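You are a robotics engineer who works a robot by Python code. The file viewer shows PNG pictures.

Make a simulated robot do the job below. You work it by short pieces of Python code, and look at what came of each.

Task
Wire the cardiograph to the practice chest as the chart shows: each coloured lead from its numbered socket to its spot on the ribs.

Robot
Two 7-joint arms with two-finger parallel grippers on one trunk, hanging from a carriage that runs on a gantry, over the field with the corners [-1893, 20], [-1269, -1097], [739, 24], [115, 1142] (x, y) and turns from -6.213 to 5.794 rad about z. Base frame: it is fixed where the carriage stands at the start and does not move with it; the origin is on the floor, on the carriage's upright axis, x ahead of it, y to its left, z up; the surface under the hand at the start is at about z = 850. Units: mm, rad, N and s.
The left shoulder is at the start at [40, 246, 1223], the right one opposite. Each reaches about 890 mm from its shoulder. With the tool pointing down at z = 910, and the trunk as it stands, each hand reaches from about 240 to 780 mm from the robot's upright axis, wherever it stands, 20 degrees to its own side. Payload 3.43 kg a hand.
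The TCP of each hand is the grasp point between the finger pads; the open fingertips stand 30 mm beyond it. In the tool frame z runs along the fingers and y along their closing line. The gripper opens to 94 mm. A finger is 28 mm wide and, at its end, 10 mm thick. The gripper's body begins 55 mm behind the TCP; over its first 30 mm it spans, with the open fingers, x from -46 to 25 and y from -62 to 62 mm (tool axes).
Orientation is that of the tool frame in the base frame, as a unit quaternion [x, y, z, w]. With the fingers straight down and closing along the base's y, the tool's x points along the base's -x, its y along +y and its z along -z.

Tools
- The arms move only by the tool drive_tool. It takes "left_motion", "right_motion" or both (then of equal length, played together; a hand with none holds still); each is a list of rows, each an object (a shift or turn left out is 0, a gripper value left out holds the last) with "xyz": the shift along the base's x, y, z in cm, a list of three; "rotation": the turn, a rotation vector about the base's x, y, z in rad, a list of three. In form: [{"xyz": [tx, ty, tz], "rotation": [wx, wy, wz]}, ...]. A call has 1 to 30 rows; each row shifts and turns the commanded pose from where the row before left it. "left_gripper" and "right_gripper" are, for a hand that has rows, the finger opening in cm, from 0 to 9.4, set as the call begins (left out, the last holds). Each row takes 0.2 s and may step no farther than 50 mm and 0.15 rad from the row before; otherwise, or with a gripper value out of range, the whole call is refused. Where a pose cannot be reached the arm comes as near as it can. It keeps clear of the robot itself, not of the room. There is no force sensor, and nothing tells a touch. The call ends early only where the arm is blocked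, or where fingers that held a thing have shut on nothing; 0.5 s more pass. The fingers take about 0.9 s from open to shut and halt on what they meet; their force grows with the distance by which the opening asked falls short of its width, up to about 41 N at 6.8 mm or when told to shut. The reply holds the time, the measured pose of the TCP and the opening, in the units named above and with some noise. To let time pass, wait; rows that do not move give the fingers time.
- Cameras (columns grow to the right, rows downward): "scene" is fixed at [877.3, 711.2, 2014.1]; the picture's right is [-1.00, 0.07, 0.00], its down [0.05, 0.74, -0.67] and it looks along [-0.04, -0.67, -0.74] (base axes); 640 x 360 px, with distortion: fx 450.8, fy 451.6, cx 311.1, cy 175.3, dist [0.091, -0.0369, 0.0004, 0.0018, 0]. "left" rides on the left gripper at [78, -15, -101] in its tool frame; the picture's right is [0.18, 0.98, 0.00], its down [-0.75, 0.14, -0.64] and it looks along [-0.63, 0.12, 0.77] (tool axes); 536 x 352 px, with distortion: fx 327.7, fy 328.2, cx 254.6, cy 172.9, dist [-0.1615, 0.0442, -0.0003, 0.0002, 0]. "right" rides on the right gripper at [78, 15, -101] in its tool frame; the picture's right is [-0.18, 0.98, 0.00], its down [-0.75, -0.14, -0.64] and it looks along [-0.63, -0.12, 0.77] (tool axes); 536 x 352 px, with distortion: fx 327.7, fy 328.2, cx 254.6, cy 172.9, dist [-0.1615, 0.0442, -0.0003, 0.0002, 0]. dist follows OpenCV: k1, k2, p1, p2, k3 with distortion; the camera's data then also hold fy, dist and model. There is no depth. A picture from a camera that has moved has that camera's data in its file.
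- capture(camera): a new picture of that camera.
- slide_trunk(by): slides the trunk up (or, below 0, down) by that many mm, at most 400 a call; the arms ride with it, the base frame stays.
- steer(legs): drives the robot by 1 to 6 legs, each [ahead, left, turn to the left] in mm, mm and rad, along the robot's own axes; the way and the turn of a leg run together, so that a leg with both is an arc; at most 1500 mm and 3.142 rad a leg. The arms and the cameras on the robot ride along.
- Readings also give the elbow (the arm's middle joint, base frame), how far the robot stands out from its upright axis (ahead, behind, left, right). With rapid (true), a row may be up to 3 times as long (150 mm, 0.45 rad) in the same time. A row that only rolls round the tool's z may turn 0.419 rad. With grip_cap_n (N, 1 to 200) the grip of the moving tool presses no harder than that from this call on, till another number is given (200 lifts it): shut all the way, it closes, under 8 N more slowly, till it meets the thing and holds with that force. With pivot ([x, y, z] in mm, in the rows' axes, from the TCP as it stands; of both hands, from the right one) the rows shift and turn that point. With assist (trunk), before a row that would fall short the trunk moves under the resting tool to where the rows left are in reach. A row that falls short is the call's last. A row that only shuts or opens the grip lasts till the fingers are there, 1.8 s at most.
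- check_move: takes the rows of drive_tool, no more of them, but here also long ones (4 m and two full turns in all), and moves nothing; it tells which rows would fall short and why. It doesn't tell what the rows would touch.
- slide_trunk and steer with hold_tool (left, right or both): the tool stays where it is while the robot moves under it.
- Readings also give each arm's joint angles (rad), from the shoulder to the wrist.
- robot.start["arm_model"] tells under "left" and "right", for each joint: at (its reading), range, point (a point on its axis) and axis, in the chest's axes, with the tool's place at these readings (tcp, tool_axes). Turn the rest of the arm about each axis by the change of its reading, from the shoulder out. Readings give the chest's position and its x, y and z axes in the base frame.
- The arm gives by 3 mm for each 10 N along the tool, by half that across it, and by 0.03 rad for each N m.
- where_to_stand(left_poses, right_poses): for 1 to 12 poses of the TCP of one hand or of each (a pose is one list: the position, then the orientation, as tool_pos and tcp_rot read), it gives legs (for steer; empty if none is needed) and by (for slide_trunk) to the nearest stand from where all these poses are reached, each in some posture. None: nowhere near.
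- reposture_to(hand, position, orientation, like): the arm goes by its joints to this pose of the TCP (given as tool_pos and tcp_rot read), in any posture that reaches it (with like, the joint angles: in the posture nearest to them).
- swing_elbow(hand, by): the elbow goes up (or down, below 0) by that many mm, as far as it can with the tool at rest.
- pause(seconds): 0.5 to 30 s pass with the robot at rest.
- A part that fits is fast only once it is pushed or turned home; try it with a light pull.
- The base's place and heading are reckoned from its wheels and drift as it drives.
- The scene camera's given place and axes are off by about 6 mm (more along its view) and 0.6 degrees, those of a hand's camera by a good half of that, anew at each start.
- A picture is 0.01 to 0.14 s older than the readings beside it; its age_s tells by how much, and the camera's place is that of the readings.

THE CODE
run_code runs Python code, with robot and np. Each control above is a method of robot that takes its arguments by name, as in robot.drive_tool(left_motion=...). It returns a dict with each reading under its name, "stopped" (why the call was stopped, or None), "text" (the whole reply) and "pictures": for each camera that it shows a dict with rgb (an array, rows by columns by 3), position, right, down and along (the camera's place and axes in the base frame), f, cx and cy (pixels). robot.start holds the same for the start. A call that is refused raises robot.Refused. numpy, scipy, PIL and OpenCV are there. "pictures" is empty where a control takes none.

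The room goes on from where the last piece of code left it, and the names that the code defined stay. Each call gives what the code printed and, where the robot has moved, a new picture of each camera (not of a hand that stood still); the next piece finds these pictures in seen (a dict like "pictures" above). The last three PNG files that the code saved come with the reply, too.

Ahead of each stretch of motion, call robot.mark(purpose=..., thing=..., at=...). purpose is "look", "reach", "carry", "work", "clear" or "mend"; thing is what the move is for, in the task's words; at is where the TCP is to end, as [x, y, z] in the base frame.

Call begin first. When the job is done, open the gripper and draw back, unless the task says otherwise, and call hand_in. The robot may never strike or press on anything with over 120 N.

Request:
begin()

```text
The code runs in /workdir/runs/start0.
time_s: 0.0
left_tool_pos: [511.3, 28.9, 1250.5]
left_tcp_rot: [0.0, 1.0, -0.001, 0.0]
left_width: 93.9
left_joint angles: [2.447, -0.028, -2.14, 1.197, -1.459, 1.011, 2.587]
left_elbow: [266.6, 211.2, 1472.3]
right_tool_pos: [383.1, -329.3, 1222.5]
right_tcp_rot: [0.001, 1.0, 0.0, 0.0]
right_width: 93.8
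right_joint angles: [-0.147, 2.433, 0.52, 2.028, -1.326, 0.862, 2.443]
right_elbow: [106.5, -455.9, 1485.3]
trunk travel left (down, up): [-376.0, 405.0]
robot x, y, heading: [-1.0, -3.2, 0.001]
stands out: [564.0, 94.0, 314.0, 538.0]
chest position: [0.1, -0.5, 1223.1]
chest axes: [[1.0, 0.0, 0.0], [0.0, 1.0, 0.0], [0.0, 0.0, 1.0]]
at 0 s; pictures: scene, right, left
```

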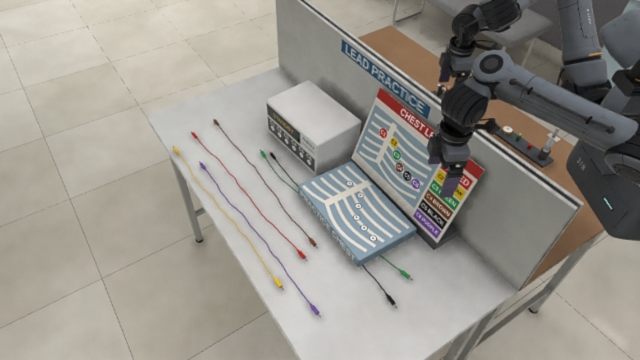

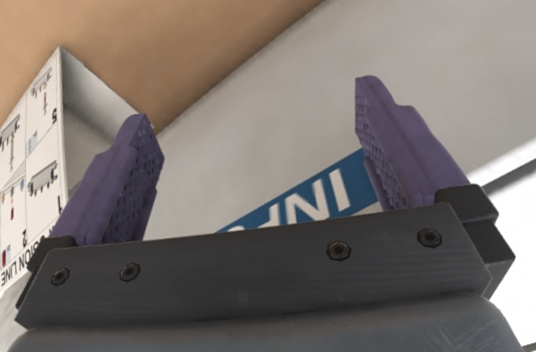

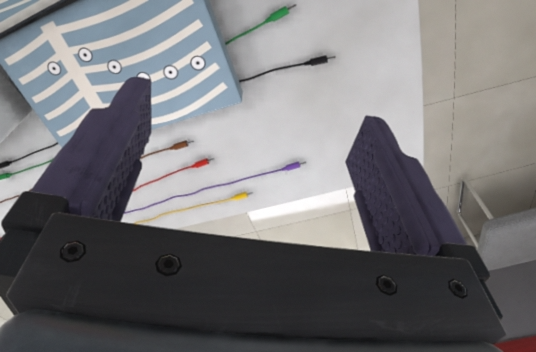

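```python
from PIL import Image
import cv2, json
s=robot.start
print(s.keys())
for k,v in s.items():
    if k!='pictures': print(k,v)
for k,p in s['pictures'].items():
    print(k,{a:b for a,b in p.items() if a!='rgb'})
def up(p,name,box=None,f=3):
    im=p['rgb'] if isinstance(p,dict) else p
    im=Image.fromarray(np.asarray(im).astype(np.uint8))
    if box: im=im.crop(box)
    im=im.resize((int(im.width*f),int(im.height*f)),Image.BICUBIC); im.save(name)
up(s['pictures']['scene'],'a.png',(140,40,520,340),4)
up(s['pictures']['left'],'b.png',None,3)
```

```text
dict_keys(['stopped', 'text', 'time_s', 'left_tool_pos', 'left_tcp_rot', 'left_width', 'left_joint angles', 'left_elbow', 'right_tool_pos', 'right_tcp_rot', 'right_width', 'right_joint angles', 'right_elbow', 'trunk travel left (down, up)', 'robot x, y, heading', 'stands out', 'chest position', 'chest axes', 'pictures', 'arm_model'])
stopped None
text time_s: 0.0
left_tool_pos: [511.3, 28.9, 1250.5]
left_tcp_rot: [0.0, 1.0, -0.001, 0.0]
left_width: 93.9
left_joint angles: [2.447, -0.028, -2.14, 1.197, -1.459, 1.011, 2.587]
left_elbow: [266.6, 211.2, 1472.3]
right_tool_pos: [383.1, -329.3, 1222.5]
right_tcp_rot: [0.001, 1.0, 0.0, 0.0]
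right_width: 93.8
right_joint angles: [-0.147, 2.433, 0.52, 2.028, -1.326, 0.862, 2.443]
right_elbow: [106.5, -455.9, 1485.3]
trunk travel left (down, up): [-376.0, 405.0]
robot x, y, heading: [-1.0, -3.2, 0.001]
stands out: [564.0, 94.0, 314.0, 538.0]
chest position: [0.1, -0.5, 1223.1]
chest axes: [[1.0, 0.0, 0.0], [0.0, 1.0, 0.0], [0.0, 0.0, 1.0]]
time_s 0.0
left_tool_pos [511.3, 28.9, 1250.5]
left_tcp_rot [0.0, 1.0, -0.001, 0.0]
left_width 93.9
left_joint angles [2.447, -0.028, -2.14, 1.197, -1.459, 1.011, 2.587]
left_elbow [266.6, 211.2, 1472.3]
right_tool_pos [383.1, -329.3, 1222.5]
right_tcp_rot [0.001, 1.0, 0.0, 0.0]
right_width 93.8
right_joint angles [-0.147, 2.433, 0.52, 2.028, -1.326, 0.862, 2.443]
right_elbow [106.5, -455.9, 1485.3]
trunk travel left (down, up) [-376.0, 405.0]
robot x, y, heading [-1.0, -3.2, 0.001]
stands out [564.0, 94.0, 314.0, 538.0]
chest position [0.1, -0.5, 1223.1]
chest axes [[1.0, 0.0, 0.0], [0.0, 1.0, 0.0], [0.0, 0.0, 1.0]]
arm_model {'left': {'at': [2.44608, -0.02862, -2.1389, 1.19799, -1.45997, 1.01037, 2.58623], 'range': [[-1.15192, 2.96706], [-0.40143, 2.56563], [-2.56563, 2.56563], [0.03491, 2.51327], [-1.46608, 1.46608], [-2.00713, 2.00713], [-3.00197, 3.00197]], 'point': [[40.0, 173.2, 0.0], [40.0, 246.2, 0.0], [105.1, 243.3, 78.0], [269.4, 210.2, 248.7], [454.4, -6.1, 258.5], [510.7, 28.8, 217.0], [510.7, 28.8, 162.0]], 'axis': [[0.0, -1.0, 0.0], [-0.7678, 0.0, 0.6407], [-0.6405, 0.0286, -0.7675], [0.657, 0.5378, -0.5283], [-0.4516, -0.2803, -0.847], [-0.5273, 0.8497, -0.0001], [0.0, 0.0001, 1.0]], 'slides': [False, False, False, False, False, False, False], 'tcp': [510.7, 28.8, 27.0], 'tool_axes': [[-1.0, 0.0, 0.0], [0.0, 1.0, -0.0001], [0.0, -0.0001, -1.0]]}, 'right': {'at': [-0.14608, 2.43264, 0.51993, 2.02737, -1.3268,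 0.86237, 2.44416], 'range': [[-1.15192, 2.96706], [-0.40143, 2.56563], [-2.56563, 2.56563], [0.03491, 2.51327], [-1.46608, 1.46608], [-2.00713, 2.00713], [-3.00197, 3.00197]], 'point': [[40.0, -173.2, 0.0], [40.0, -246.2, 0.0], [51.2, -312.3, 76.4], [105.7, -454.9, 260.5], [337.6, -291.0, 239.8], [383.1, -329.1, 188.9], [383.1, -329.1, 133.9]], 'axis': [[0.0, -1.0, 0.0], [-0.9894, 0.0, 0.1455], [0.1104, -0.651, 0.751], [-0.4093, 0.6588, 0.6312], [0.4984, -0.4181, 0.7595], [0.6428, 0.7661, -0.0001], [0.0, -0.0002, -1.0]], 'slides': [False, False, False, False, False, False, False], 'tcp': [383.1, -329.2, -1.1], 'tool_axes': [[-1.0, 0.0007, 0.0], [0.0007, 1.0, -0.0002], [0.0, -0.0002, -1.0]]}}
scene {'position': array([ 877.3,  711.2, 2014.1]), 'right': array([-0.9979,  0.0655,  0.    ]), 'down': array([ 0.0484,  0.7372, -0.674 ]), 'along': array([-0.0441, -0.6725, -0.7388]), 'f': 450.8, 'cx': 311.1, 'cy': 175.3, 'fy': 451.6, 'dist': array([ 0.091 , -0.0369,  0.0004,  0.0018,  0.    ]), 'model': 'radial', 'age_s': 0.103}
right {'position': array([ 305.9, -316.3, 1322.6]), 'right': array([0.1835, 0.983 , 0.0021]), 'down': array([ 0.754 , -0.1422,  0.6413]), 'along': array([ 0.6307, -0.1161, -0.7673]), 'f': 327.7, 'cx': 254.6, 'cy': 172.9, 'fy': 328.2, 'dist': array([-0.1615,  0.0442, -0.0003,  0.0002,  0.    ]), 'model': 'radial', 'age_s': 0.115}
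left {'position': array([ 433.5,   14.2, 1352.5]), 'right': array([-1.846e-01,  9.828e-01, -3.000e-04]), 'down': array([0.7534, 0.1417, 0.6421]), 'along': array([ 0.6312,  0.1183, -0.7666]), 'f': 327.7, 'cx': 254.6, 'cy': 172.9, 'fy': 328.2, 'dist': array([-0.1615,  0.0442, -0.0003,  0.0002,  0.    ]), 'model': 'radial', 'age_s': 0.127}
at 0 s; pictures: a.png, b.png
```

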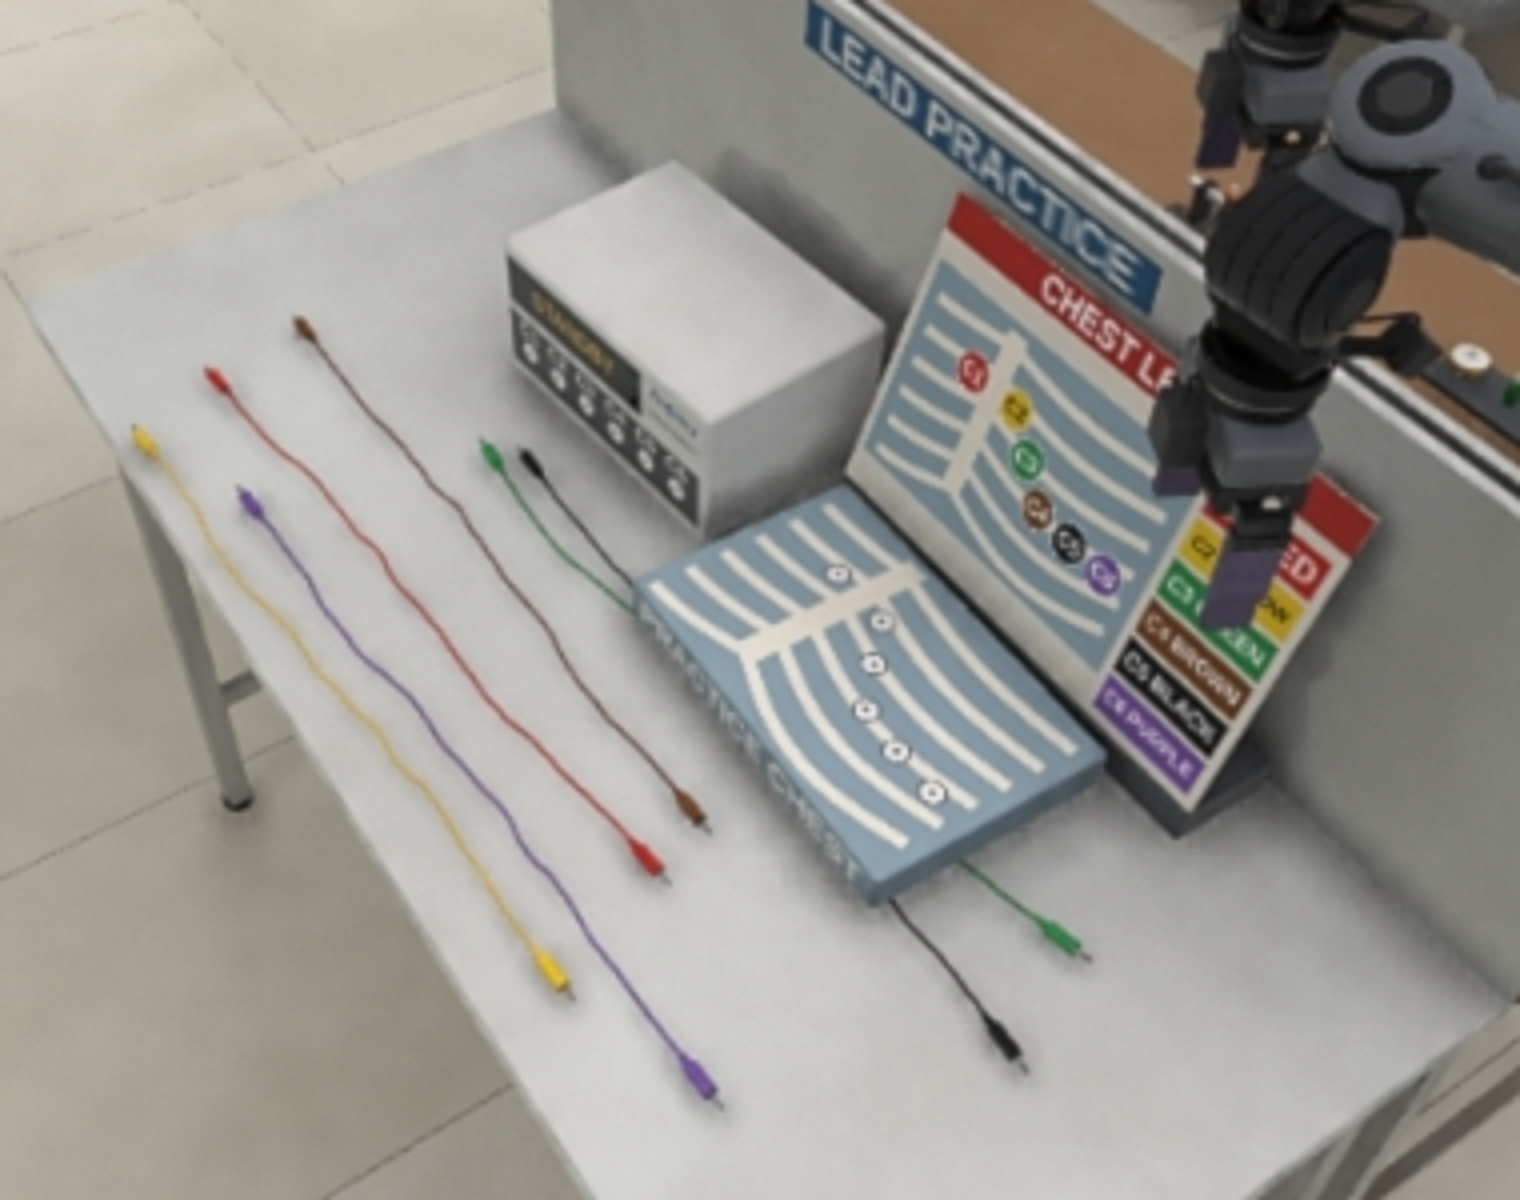

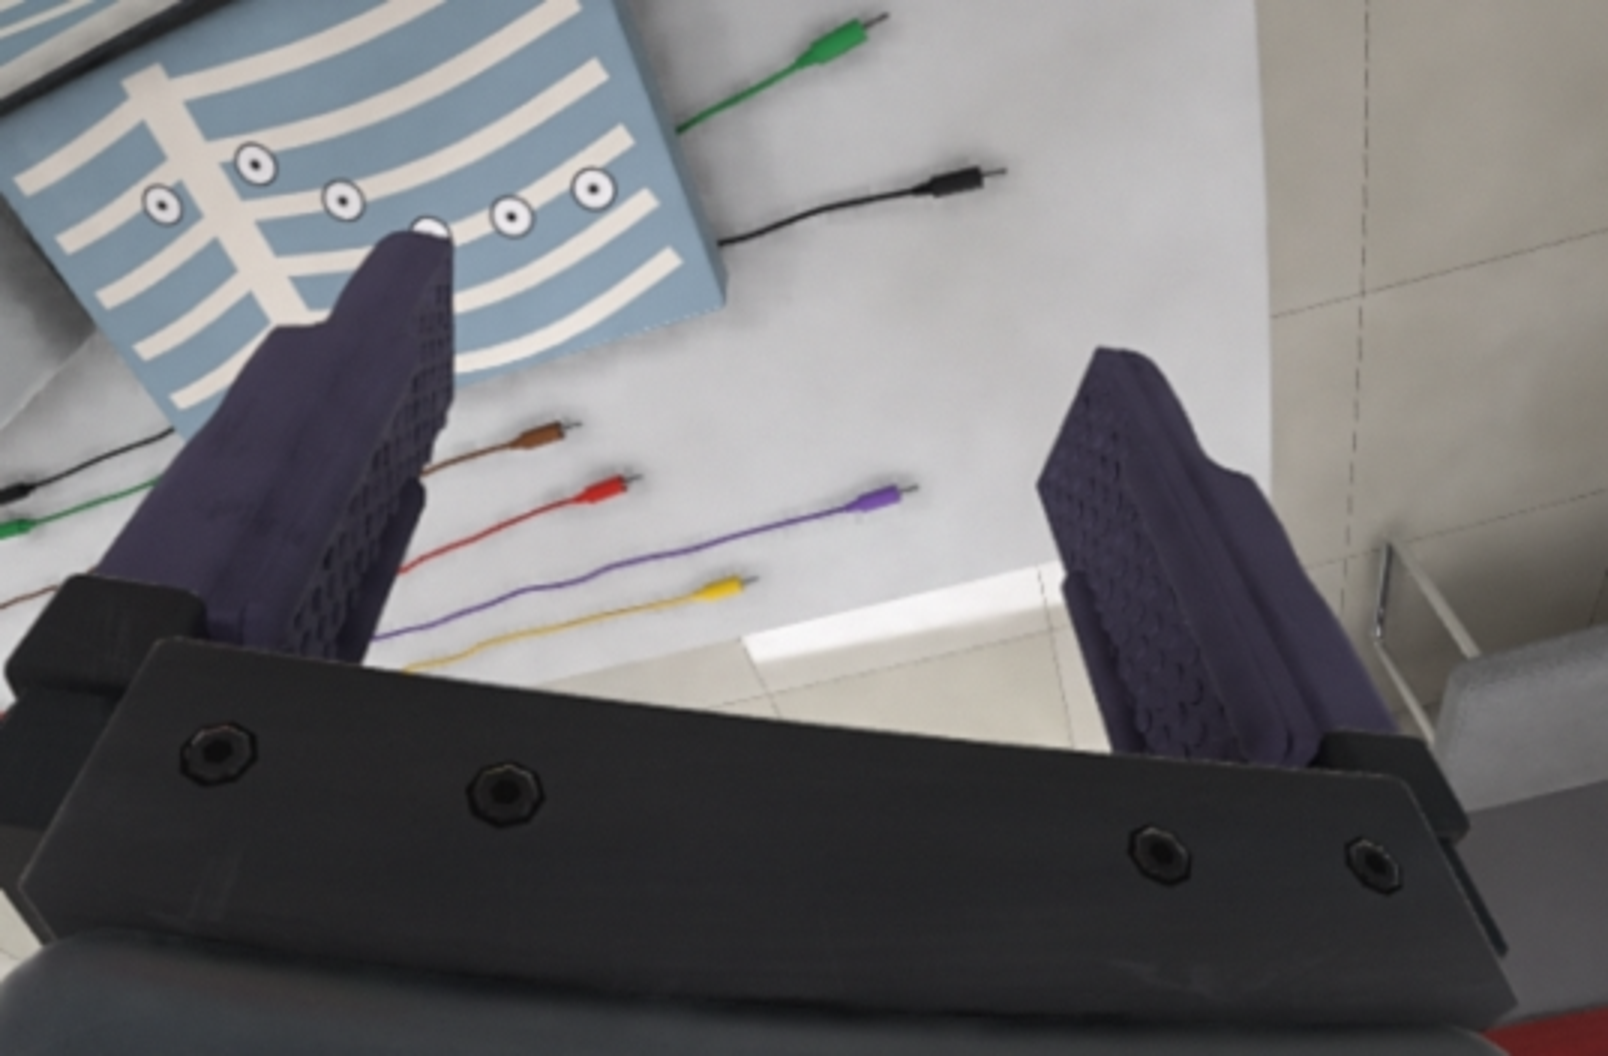

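```python
from scipy.spatial.transform import Rotation as Rot
np.set_printoptions(precision=2,suppress=True,linewidth=160)
def KD(p): return np.array([[p['f'],0,p['cx']],[0,p['fy'],p['cy']],[0,0,1.]]),np.array(p['dist'],float)
def Rc(p): return np.array([p['right'],p['down'],p['along']],float)
def ray(p,u,v):
    K,D=KD(p)
    x=cv2.undistortPointsIter(np.array([[[u,v]]],float),K,D,None,None,(3,100,1e-9))[0,0]
    d=Rc(p).T@np.array([x[0],x[1],1.]); return np.array(p['position'],float),d/np.linalg.norm(d)
def proj(p,X):
    K,D=KD(p); X=np.atleast_2d(np.array(X,float))
    c=(X-np.array(p['position']))@Rc(p).T
    return cv2.projectPoints(c,np.zeros(3),np.zeros(3),K,D)[0][:,0]
def onz(p,u,v,z):
    o,d=ray(p,u,v); return o+d*(z-o[2])/d[2]
def tri(obs):
    A=np.zeros((3,3));b=np.zeros(3);rs=[ray(*o) for o in obs]
    for o,d in rs:
        M=np.eye(3)-np.outer(d,d);A+=M;b+=M@o
    X=np.linalg.solve(A,b)
    return X,[round(float(np.linalg.norm(np.cross(X-o,d))),1) for o,d in rs]
S0=s['pictures']['scene'];L0=s['pictures']['left'];R0=s['pictures']['right']
a=lambda x,y:(S0,140+(x+.5)/4-.5,40+(y+.5)/4-.5)
b=lambda x,y:(L0,(x+.5)/3-.5,(y+.5)/3-.5)
pts={'c1':((838,573),(162,205)),'c2':((881,621),(255,164)),'c3':((873,663),(342,200)),'c5':((896,750),(511,216)),'c6':((932,792),(593,189)),
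'green':((1062,938),(835,42)),'black':((1003,1043),(958,181)),'brown':((690,808),(543,435)),'red':((648,860),(604,489)),'purple':((700,1080),(877,498)),'yellow':((552,972),(722,587)),
'chestFR':((873,880),(724,303)),'blackL':((531,462),(12,493)),'greenL':((491,455),(10,529))}
for k,(p,q) in pts.items(): print(k,*tri([a(*p),b(*q)]))
up(S0,'a.png',(240,70,440,290),7)
ims=[robot.capture(camera='scene')['pictures']['scene']['rgb'].astype(float) for i in range(8)]
Sm=np.mean(ims,0)
up(Sm,'b.png',(250,70,500,290),6)
```

```text
c1 [ 680.76 -281.2   866.07] [7.6, 7.6]
c2 [ 650.94 -224.73  867.14] [8.7, 8.7]
c3 [ 663.52 -176.93  871.9 ] [9.6, 9.6]
c5 [657.11 -85.63 879.16] [10.7, 10.7]
c6 [635.34 -44.53 881.57] [11.0, 11.0]
green [552.71  62.53 850.16] [11.9, 11.9]
black [609.93 141.53 851.33] [12.9, 12.9]
brown [817.78 -66.67 844.  ] [10.0, 10.0]
red [852.91 -23.21 844.84] [8.8, 8.8]
purple [824.47 154.94 849.62] [9.8, 9.8]
yellow [925.32  67.16 847.66] [9.7, 9.7]
chestFR [688.44  29.38 881.62] [12.8, 12.8]
blackL [ 942.4  -465.5   833.93] [5.2, 5.2]
greenL [ 979.26 -477.49  834.77] [4.3, 4.3]
at 0 s; pictures: a.png, b.png
```

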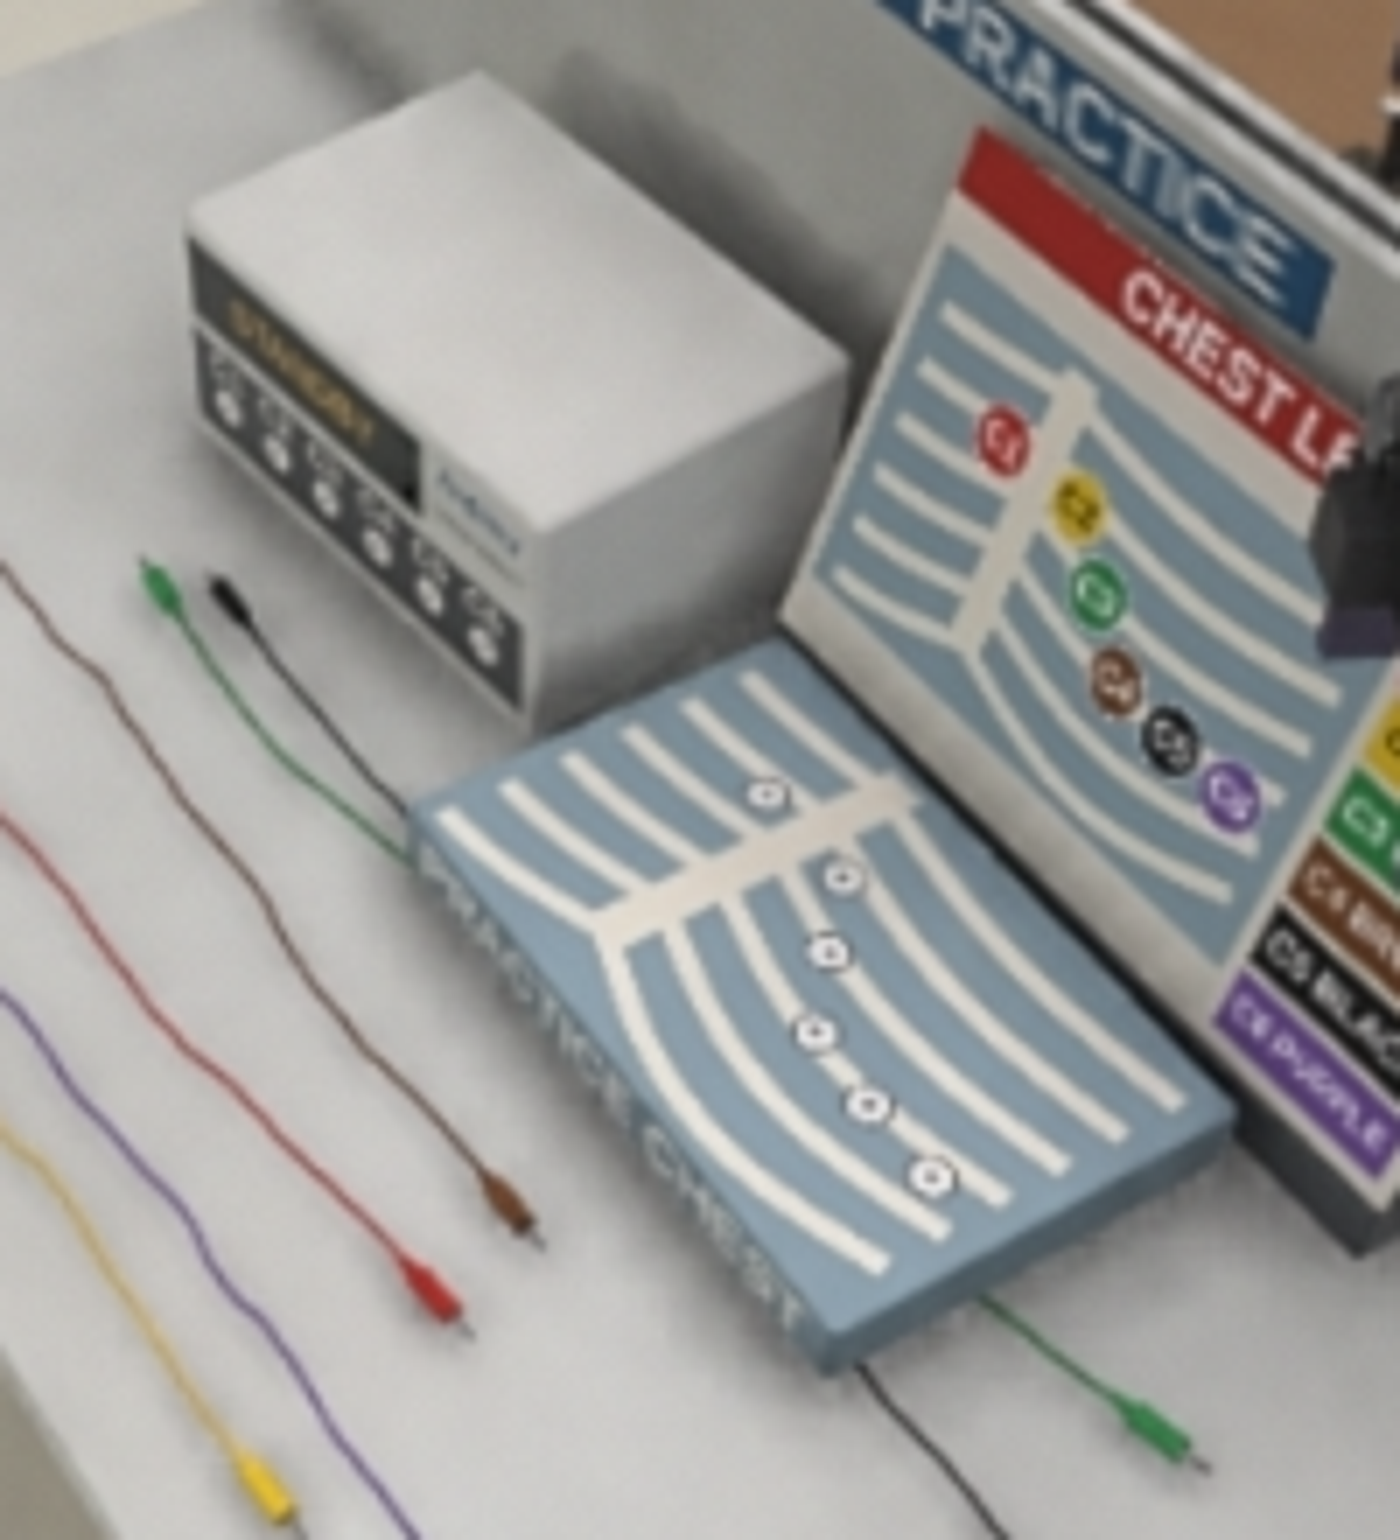

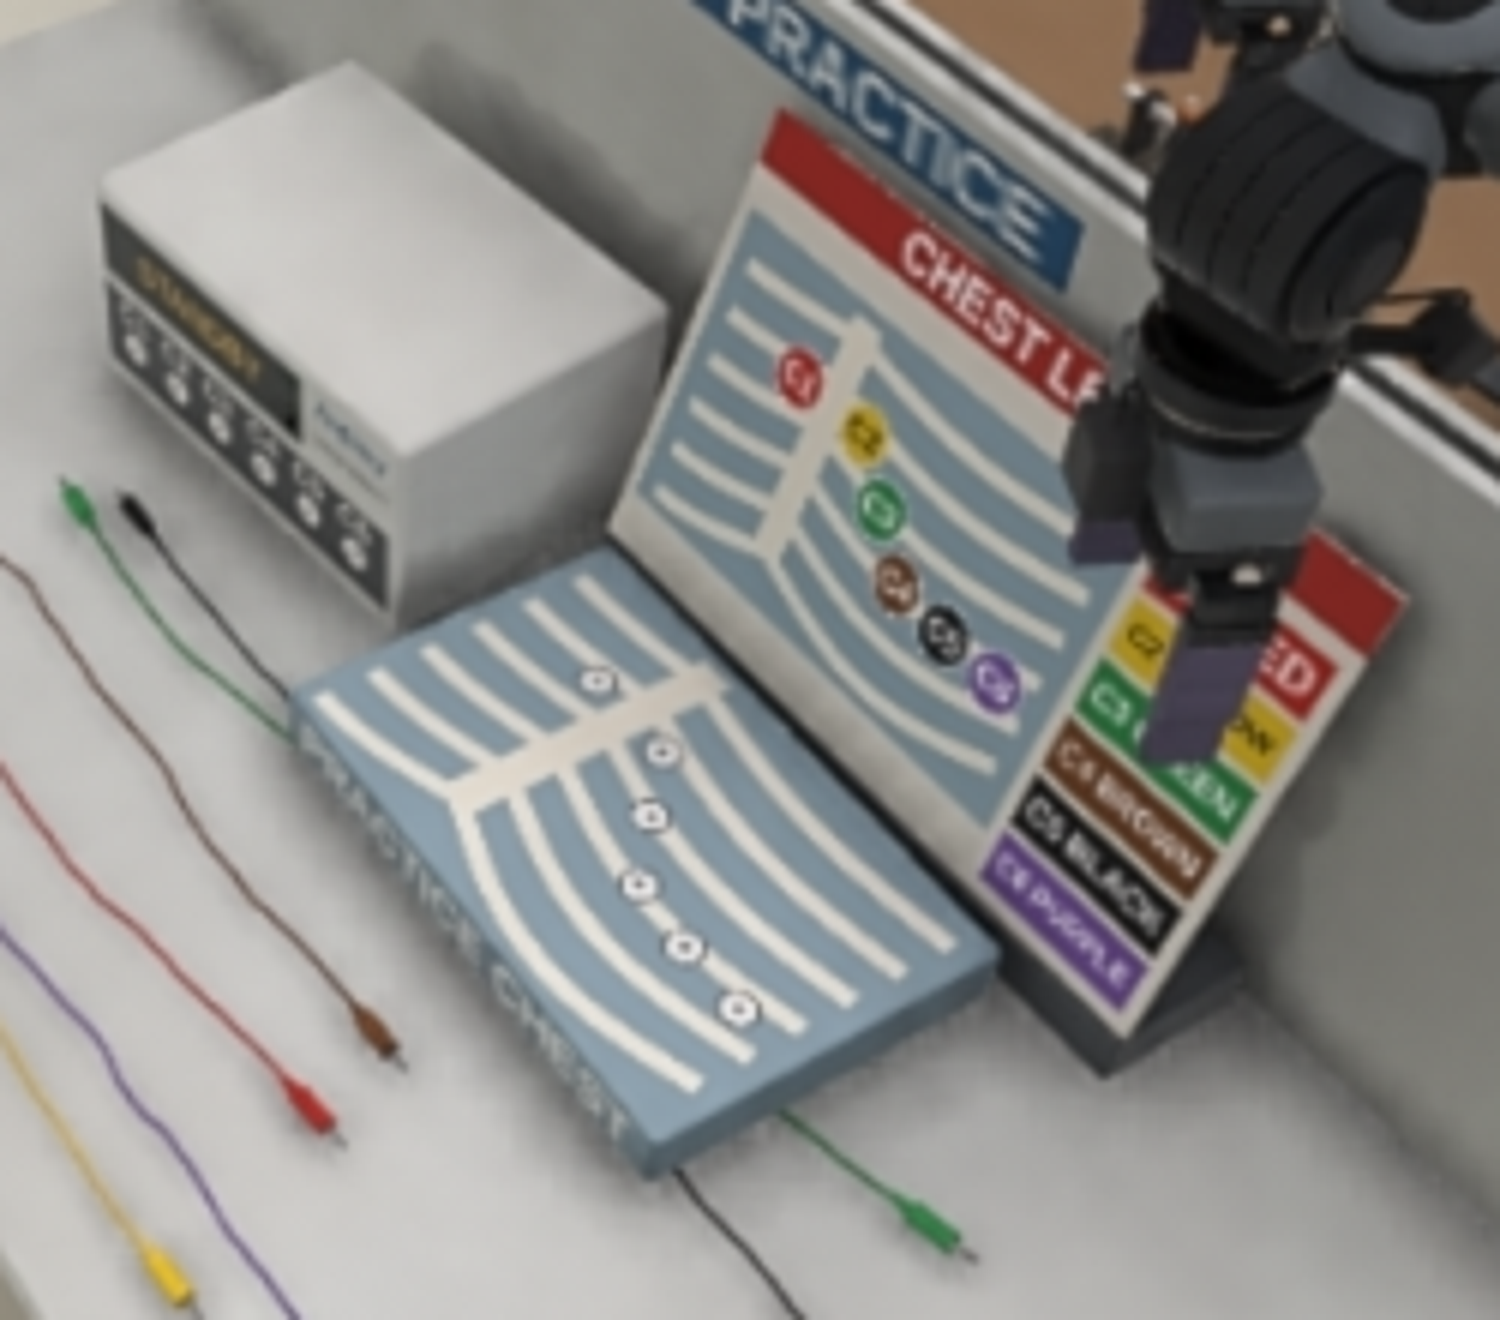

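```python
ang=np.arctan2(1121,2008);U=np.array([np.cos(ang),np.sin(ang),0]);V=np.array([-np.sin(ang),np.cos(ang),0]);Z=np.array([0,0,1.])
B=np.array([U,V,Z])
uv=lambda X:B@np.array(X,float)
xy=lambda Q:B.T@np.array(Q,float)
print(ang)
for k,q in {'tbl far front':(25,298),'tbl far back':(556,108),'tbl near back':(1512,998),'tbl front':(593,1198),'tbl near':(1200,1198),'card FR bottom':(702,533),'card FL bot':(512,362),
 'yelL':(145,440),'redL':(217,380),'brownL':(305,329),'purpL':(250,502),'greenL':(491,455),'blackL':(531,462),
 'green':(1062,938),'black':(1003,1043),'brown':(690,808),'red':(648,860),'purple':(700,1080),'yellow':(552,972),'chestFRbot':(873,905),'chartbase':(1180,838)}.items():
    print(k,uv(onz(*a(*q),845)))
def onu(p,x,y,u):
    o,d=ray(p,x,y); return o+d*(u-o@U)/(d@U)
for k,q in {'part top1':(300,0),'part top2':(580,203),'part bot':(518,289),'part far':(278,60)}.items():
    for u in (250,270): print(k,uv(onu(S0,*q,u)))
for z in range(800,1500,50): print(z,proj(S0,[0,0,z]))
up(Sm,'a.png',(400,0,640,360),4)
up(R0,'b.png',None,2)
```

```text
0.509168020380258
tbl far front [  904.07 -1331.73   845.  ]
tbl far back [  298.29 -1331.69   845.  ]
tbl near back [281.96 -26.05 845.  ]
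tbl front [ 898.86 -249.18  845.  ]
tbl near [565.69 -37.02 845.  ]
card FR bottom [ 514.82 -703.82  845.  ]
card FL bot [ 545.83 -990.67  845.  ]
yelL [  881.09 -1079.27   845.  ]
redL [  793.65 -1119.63   845.  ]
brownL [  692.49 -1141.99   845.  ]
purpL [ 832.87 -954.54  845.  ]
greenL [ 624.04 -890.32  845.  ]
blackL [ 597.73 -862.54  845.  ]
green [ 514.75 -227.93  845.  ]
black [ 603.58 -187.85  845.  ]
brown [ 680.92 -467.72  845.  ]
red [ 732.92 -445.91  845.  ]
purple [ 795.76 -278.68  845.  ]
yellow [ 840.23 -404.6   845.  ]
chestFRbot [ 613.66 -323.26  845.  ]
chartbase [ 383.37 -245.02  845.  ]
part top1 [  250.   -1216.92  1184.93]
part top1 [  270.   -1184.23  1204.15]
part top2 [ 250.    -29.37 1203.18]
part top2 [ 270.    -24.21 1221.98]
part bot [250.   -33.87 801.75]
part bot [270.   -28.6  829.85]
part far [  250.   -1424.12   810.53]
part far [  270.   -1386.62   838.43]
800 [[583.92 258.22]]
850 [[591.45 249.1 ]]
900 [[599.44 239.47]]
950 [[607.92 229.28]]
1000 [[616.93 218.48]]
1050 [[626.54 207.01]]
1100 [[636.79 194.79]]
1150 [[647.75 181.75]]
1200 [[659.51 167.81]]
1250 [[672.13 152.85]]
1300 [[685.71 136.78]]
1350 [[700.34 119.45]]
1400 [[716.13 100.72]]
1450 [[733.19  80.43]]
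at 0 s; pictures: a.png, b.png
```

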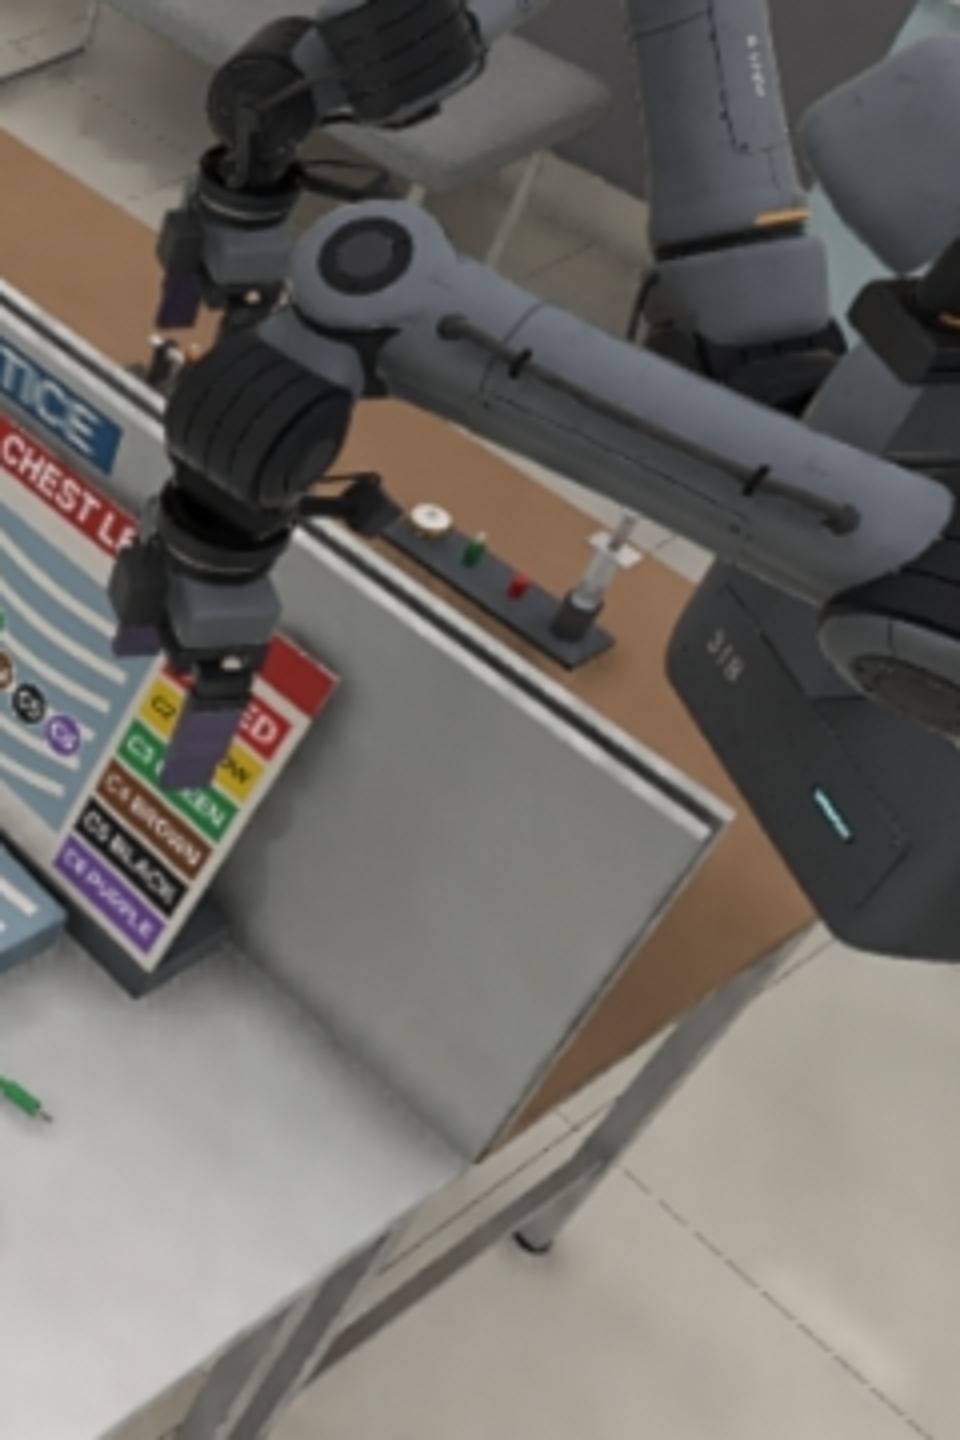

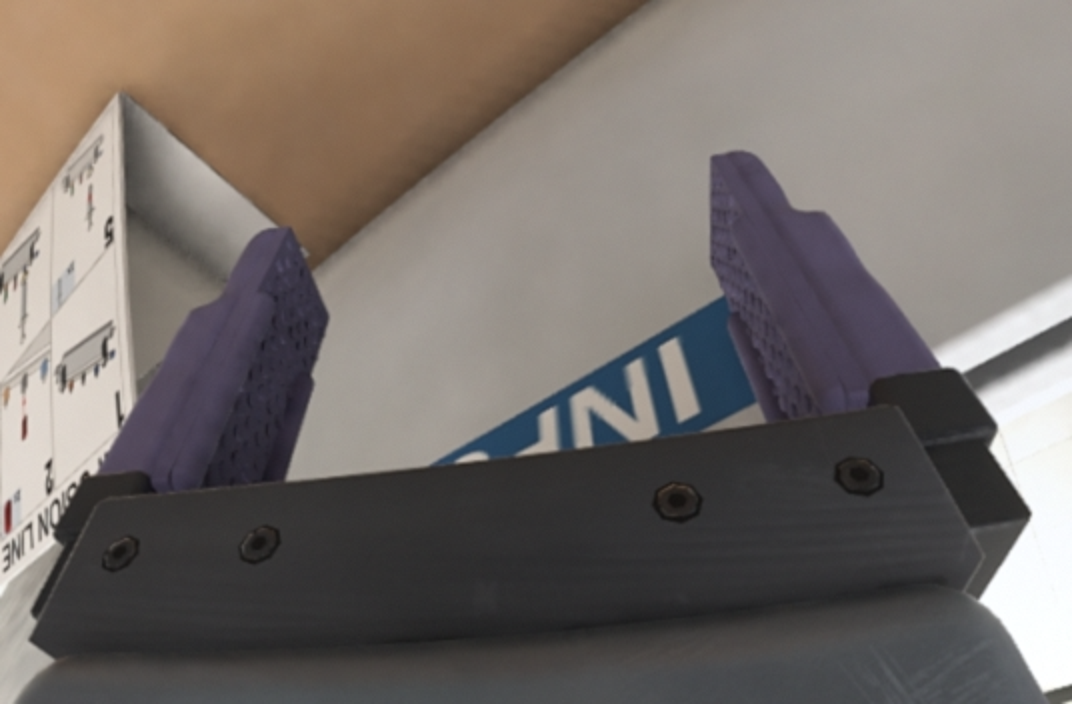

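```python
def toolT(r,h): return np.array(r[h+'_tool_pos'],float),Rot.from_quat(r[h+'_tcp_rot']).as_matrix()
def onplane(p,x,y,P,n):
    o,d=ray(p,x,y); return o+d*((np.array(P)-o)@n)/(d@n)
P,Rm=toolT(s,'left')
print('cam in tool',Rm.T@(L0['position']-P),(Rc(L0)@Rm).round(4).tolist())
for y,qs in ((47,[(1098,349),(1038,485),(1065,572),(1115,752),(1290,765),(1190,560)]),(-47,[(452,238),(454,390),(420,480),(362,660),(275,648),(385,345)])):
    for q in qs: print(y,q,Rm.T@(onplane(*b(*q),P+Rm[:,1]*y,Rm[:,1])-P))
P,Rm=toolT(s,'right')
print('cam in tool',Rm.T@(R0['position']-P),(Rc(R0)@Rm).round(4).tolist())
for y,qs in ((47,[(712,156),(711,262),(727,315),(765,420)]),(-47,[(291,229),(328,318),(313,380),(285,480)])):
    for q in qs: print(y,q,Rm.T@(onplane(R0,q[0]/2-.25,q[1]/2-.25,P+Rm[:,1]*y,Rm[:,1])-P))
Lm=np.mean([robot.capture(camera='left')['pictures']['left']['rgb'].astype(float) for i in range(8)],0)
up(255*(Lm/255)**.6,'a.png',(320,90,500,280),6)
up(255*(Lm/255)**.6,'b.png',(20,50,200,240),6)
up(Lm,'c.png',(200,0,350,110),9)
for k,q in {'FRtop':(707,425),'FLtop':(506,244),'s1':(531,353),'s6':(677,488)}.items():
    print(k,uv(onu(*a(*q),{'FRtop':515,'FLtop':546,'s1':541,'s6':520}[k])))
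```

```text
cam in tool [  77.8   -14.9  -101.97] [[0.1846, 0.9828, -0.0017], [-0.7534, 0.1404, -0.6424], [-0.6312, 0.1198, 0.7664]]
47 (1098, 349) [16.25 47.   22.97]
47 (1038, 485) [-9.56 47.   22.79]
47 (1065, 572) [-10.23  47.     2.75]
47 (1115, 752) [-12.    47.   -28.67]
47 (1290, 765) [ 14.81  47.   -50.25]
47 (1190, 560) [ 14.08  47.   -20.94]
-47 (452, 238) [ 15.99 -47.    23.89]
-47 (454, 390) [ -9.89 -47.    24.92]
-47 (420, 480) [-12.13 -47.     5.1 ]
-47 (362, 660) [-17.9  -47.   -23.49]
-47 (275, 648) [  6.37 -47.   -43.48]
-47 (385, 345) [ 16.54 -47.    -6.41]
cam in tool [  77.23   12.85 -100.1 ] [[-0.1815, 0.9834, -0.0021], [-0.7543, -0.1407, -0.6413], [-0.6309, -0.1148, 0.7673]]
47 (712, 156) [11.17 47.   36.44]
47 (711, 262) [-18.12  47.    37.55]
47 (727, 315) [-22.74  47.    21.54]
47 (765, 420) [-25.68  47.    -9.97]
-47 (291, 229) [ 16.56 -47.    24.54]
-47 (328, 318) [ -7.83 -47.    23.65]
-47 (313, 380) [-10.01 -47.     4.09]
-47 (285, 480) [-11.21 -47.   -22.76]
FRtop [ 515.   -697.7   981.67]
FLtop [ 546.   -979.18  994.89]
s1 [ 541.   -957.85  878.7 ]
s6 [ 520.   -736.32  876.66]
at 0 s; pictures: a.png, b.png, c.png
```

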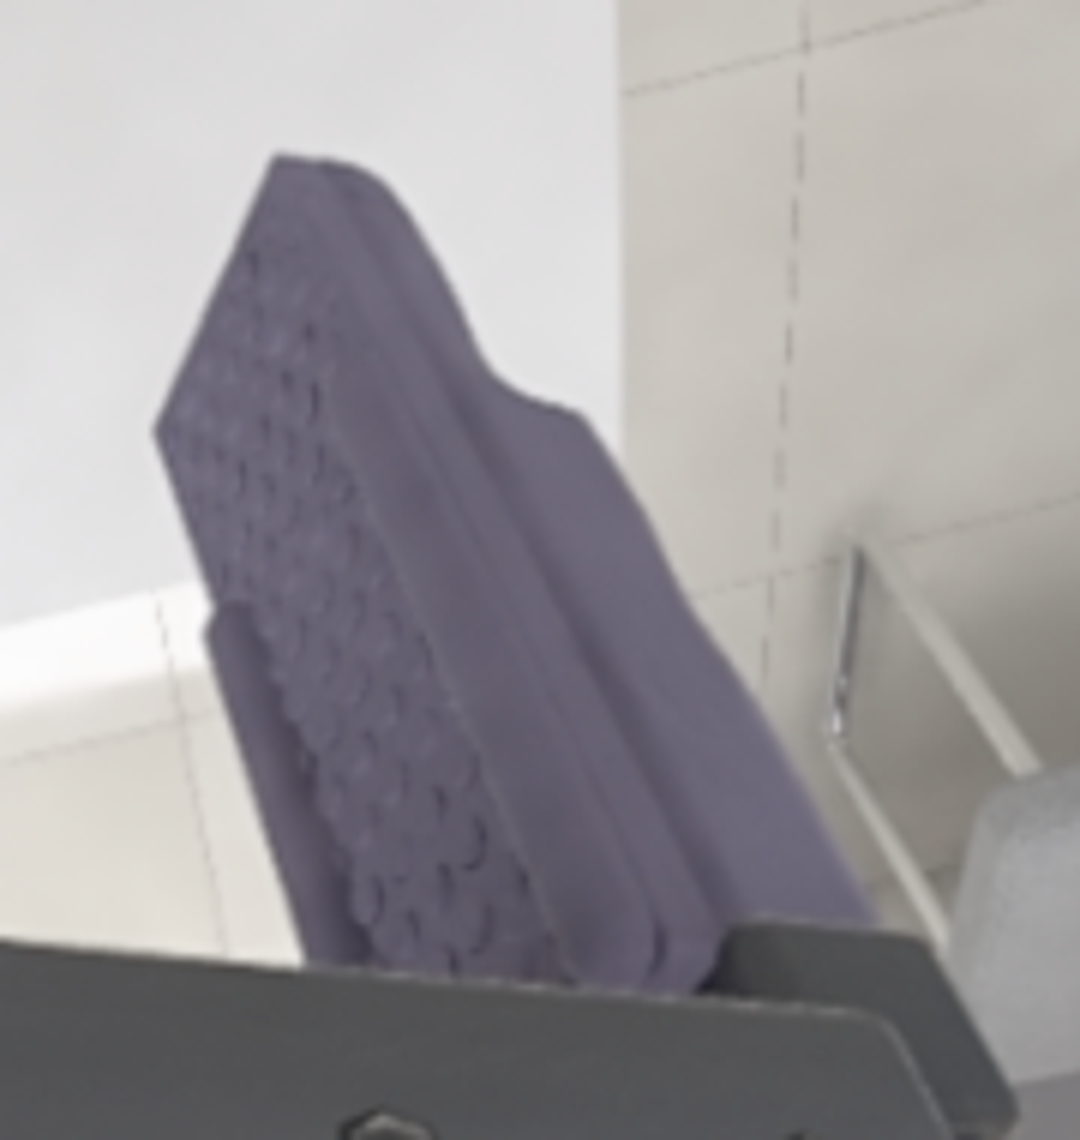

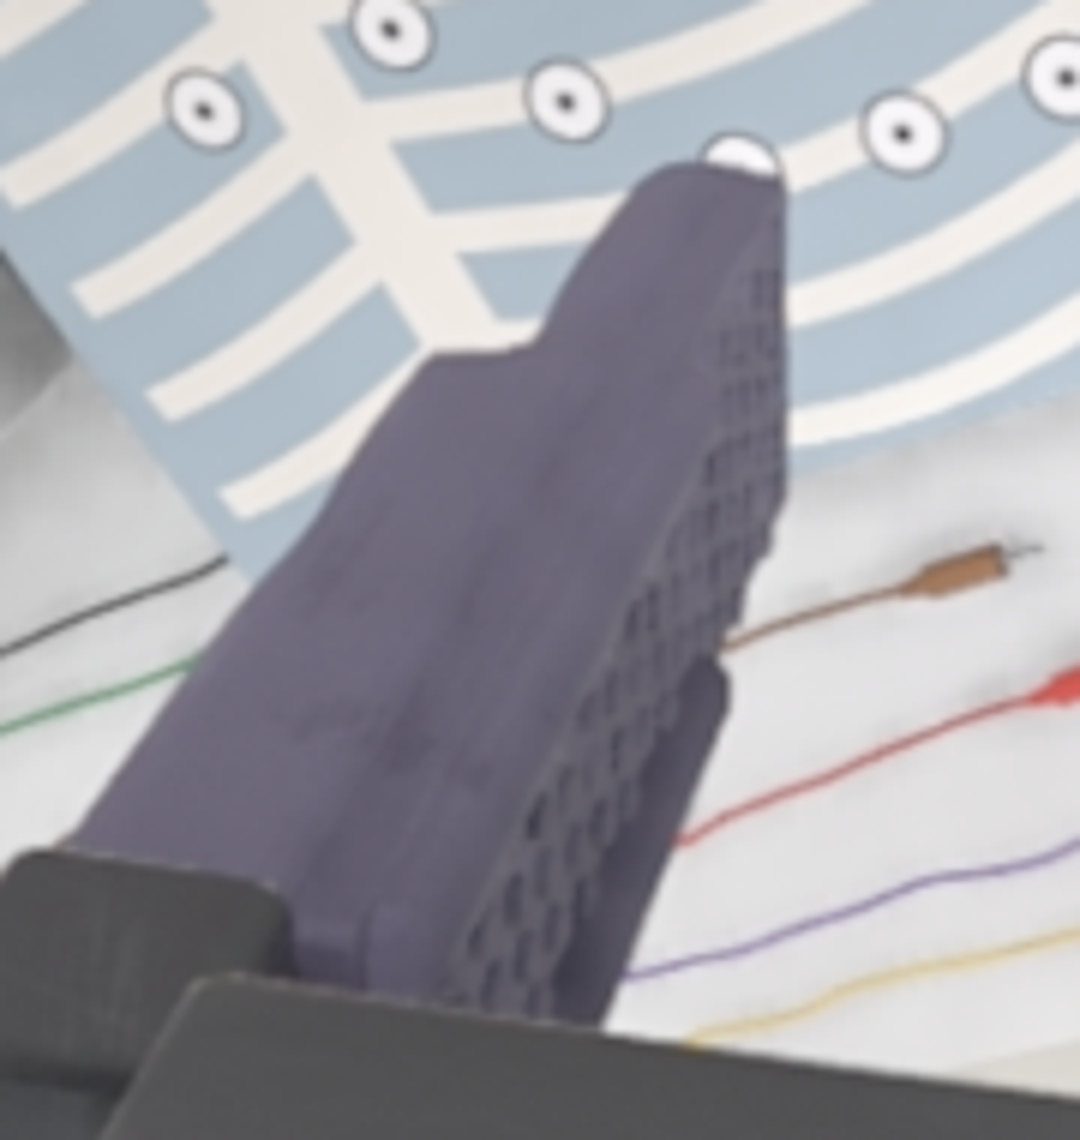

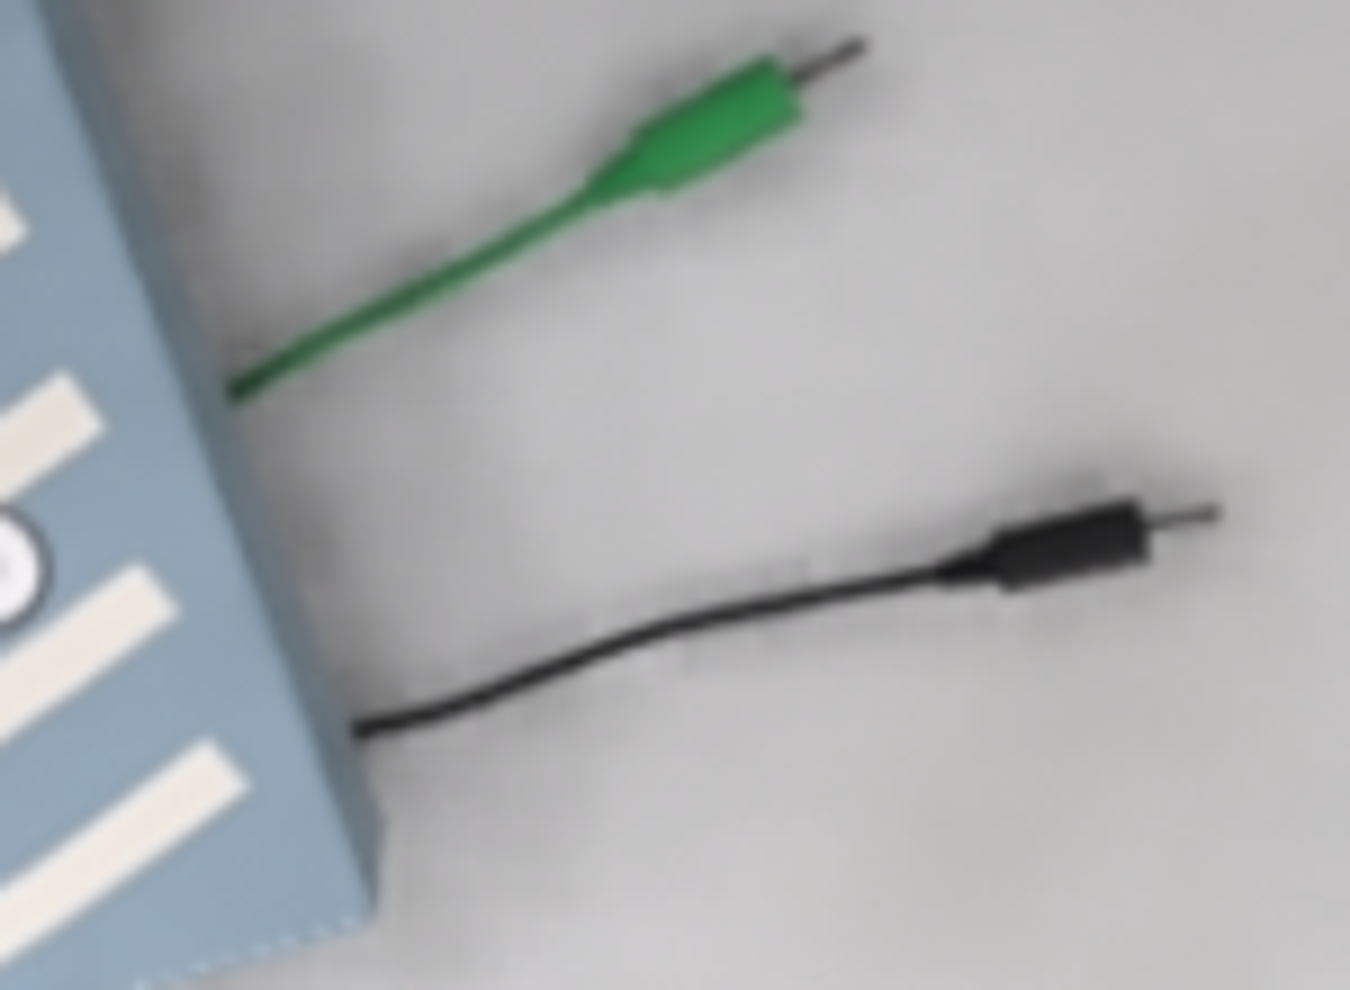

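```python
rs=[robot.capture(camera='left') for i in range(12)]
print(rs[0].keys()); print(rs[0]['text'])
print(np.array([r['pictures']['left']['position'] for r in rs]))
print(np.array([r['pictures']['left']['along'] for r in rs])*1000)
from scipy.optimize import least_squares
AM=s['arm_model']
def rodr(a,t):
    K=np.array([[0,-a[2],a[1]],[a[2],0,-a[0]],[-a[1],a[0],0]]);return np.eye(3)+np.sin(t)*K+(1-np.cos(t))*K@K
AMn={h:{k:np.array(v,float) for k,v in AM[h].items()} for h in AM}
for h in AMn: AMn[h]['axis']/=np.linalg.norm(AMn[h]['axis'],axis=1)[:,None]
def fk(h,q):
    m=AMn[h];R=np.eye(3);t=np.zeros(3);pts=[];ax=[]
    for i in range(7):
        p=m['point'][i];A=m['axis'][i];pts.append(R@p+t);ax.append(R@A)
        Ri=rodr(A,q[i]-m['at'][i]);t=t+R@(p-Ri@p);R=R@Ri
    return R@m['tcp']+t,R@m['tool_axes'].T,np.array(pts),np.array(ax)
for h in ('left','right'):
    print(fk(h,np.zeros(7)))
```

```text
dict_keys(['stopped', 'text', 'taken', 'pictures'])
taken
[[ 433.5   14.2 1352.5]
 [ 433.5   14.2 1352.5]
 [ 433.5   14.2 1352.5]
 [ 433.5   14.2 1352.5]
 [ 433.5   14.2 1352.5]
 [ 433.5   14.2 1352.5]
 [ 433.5   14.2 1352.5]
 [ 433.5   14.2 1352.5]
 [ 433.5   14.2 1352.5]
 [ 433.5   14.2 1352.5]
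 [ 433.5   14.2 1352.5]
 [ 433.5   14.2 1352.5]]
[[ 631.2  118.3 -766.6]
 [ 631.2  118.3 -766.6]
 [ 631.2  118.3 -766.6]
 [ 631.2  118.3 -766.6]
 [ 631.2  118.3 -766.6]
 [ 631.2  118.3 -766.6]
 [ 631.2  118.3 -766.6]
 [ 631.2  118.3 -766.6]
 [ 631.2  118.3 -766.6]
 [ 631.2  118.3 -766.6]
 [ 631.2  118.3 -766.6]
 [ 631.2  118.3 -766.6]]
(array([  39.98,  246.21, -890.06]), array([[-1.,  0.,  0.],
       [ 0.,  1., -0.],
       [-0., -0., -1.]]), array([[  40.  ,  173.2 ,    0.  ],
       [  40.  ,  246.2 ,    0.  ],
       [  40.  ,  246.21, -101.64],
       [  71.24,  246.24, -338.82],
       [  40.02,  246.19, -621.89],
       [  39.97,  246.22, -700.06],
       [  39.97,  246.21, -755.06]]), array([[ 0., -1.,  0.],
       [ 1.,  0.,  0.],
       [-0., -0.,  1.],
       [ 0., -1.,  0.],
       [ 1., -0.,  0.],
       [ 0., -1.,  0.],
       [-0.,  0.,  1.]]))
(array([  39.97, -246.43, -889.94]), array([[-1.,  0.,  0.],
       [ 0.,  1.,  0.],
       [-0.,  0., -1.]]), array([[  40.  , -173.2 ,    0.  ],
       [  40.  , -246.2 ,    0.  ],
       [  39.97, -246.3 , -101.64],
       [  71.23, -246.27, -338.75],
       [  39.91, -246.29, -621.75],
       [  39.96, -246.35, -699.94],
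       [  39.97, -246.36, -754.94]]), array([[ 0., -1.,  0.],
       [-1.,  0., -0.],
       [ 0., -0., -1.],
       [ 0., -1.,  0.],
       [-1.,  0., -0.],
       [ 0., -1.,  0.],
       [ 0.,  0., -1.]]))
at 0 s; pictures: none, as the robot has not moved
```

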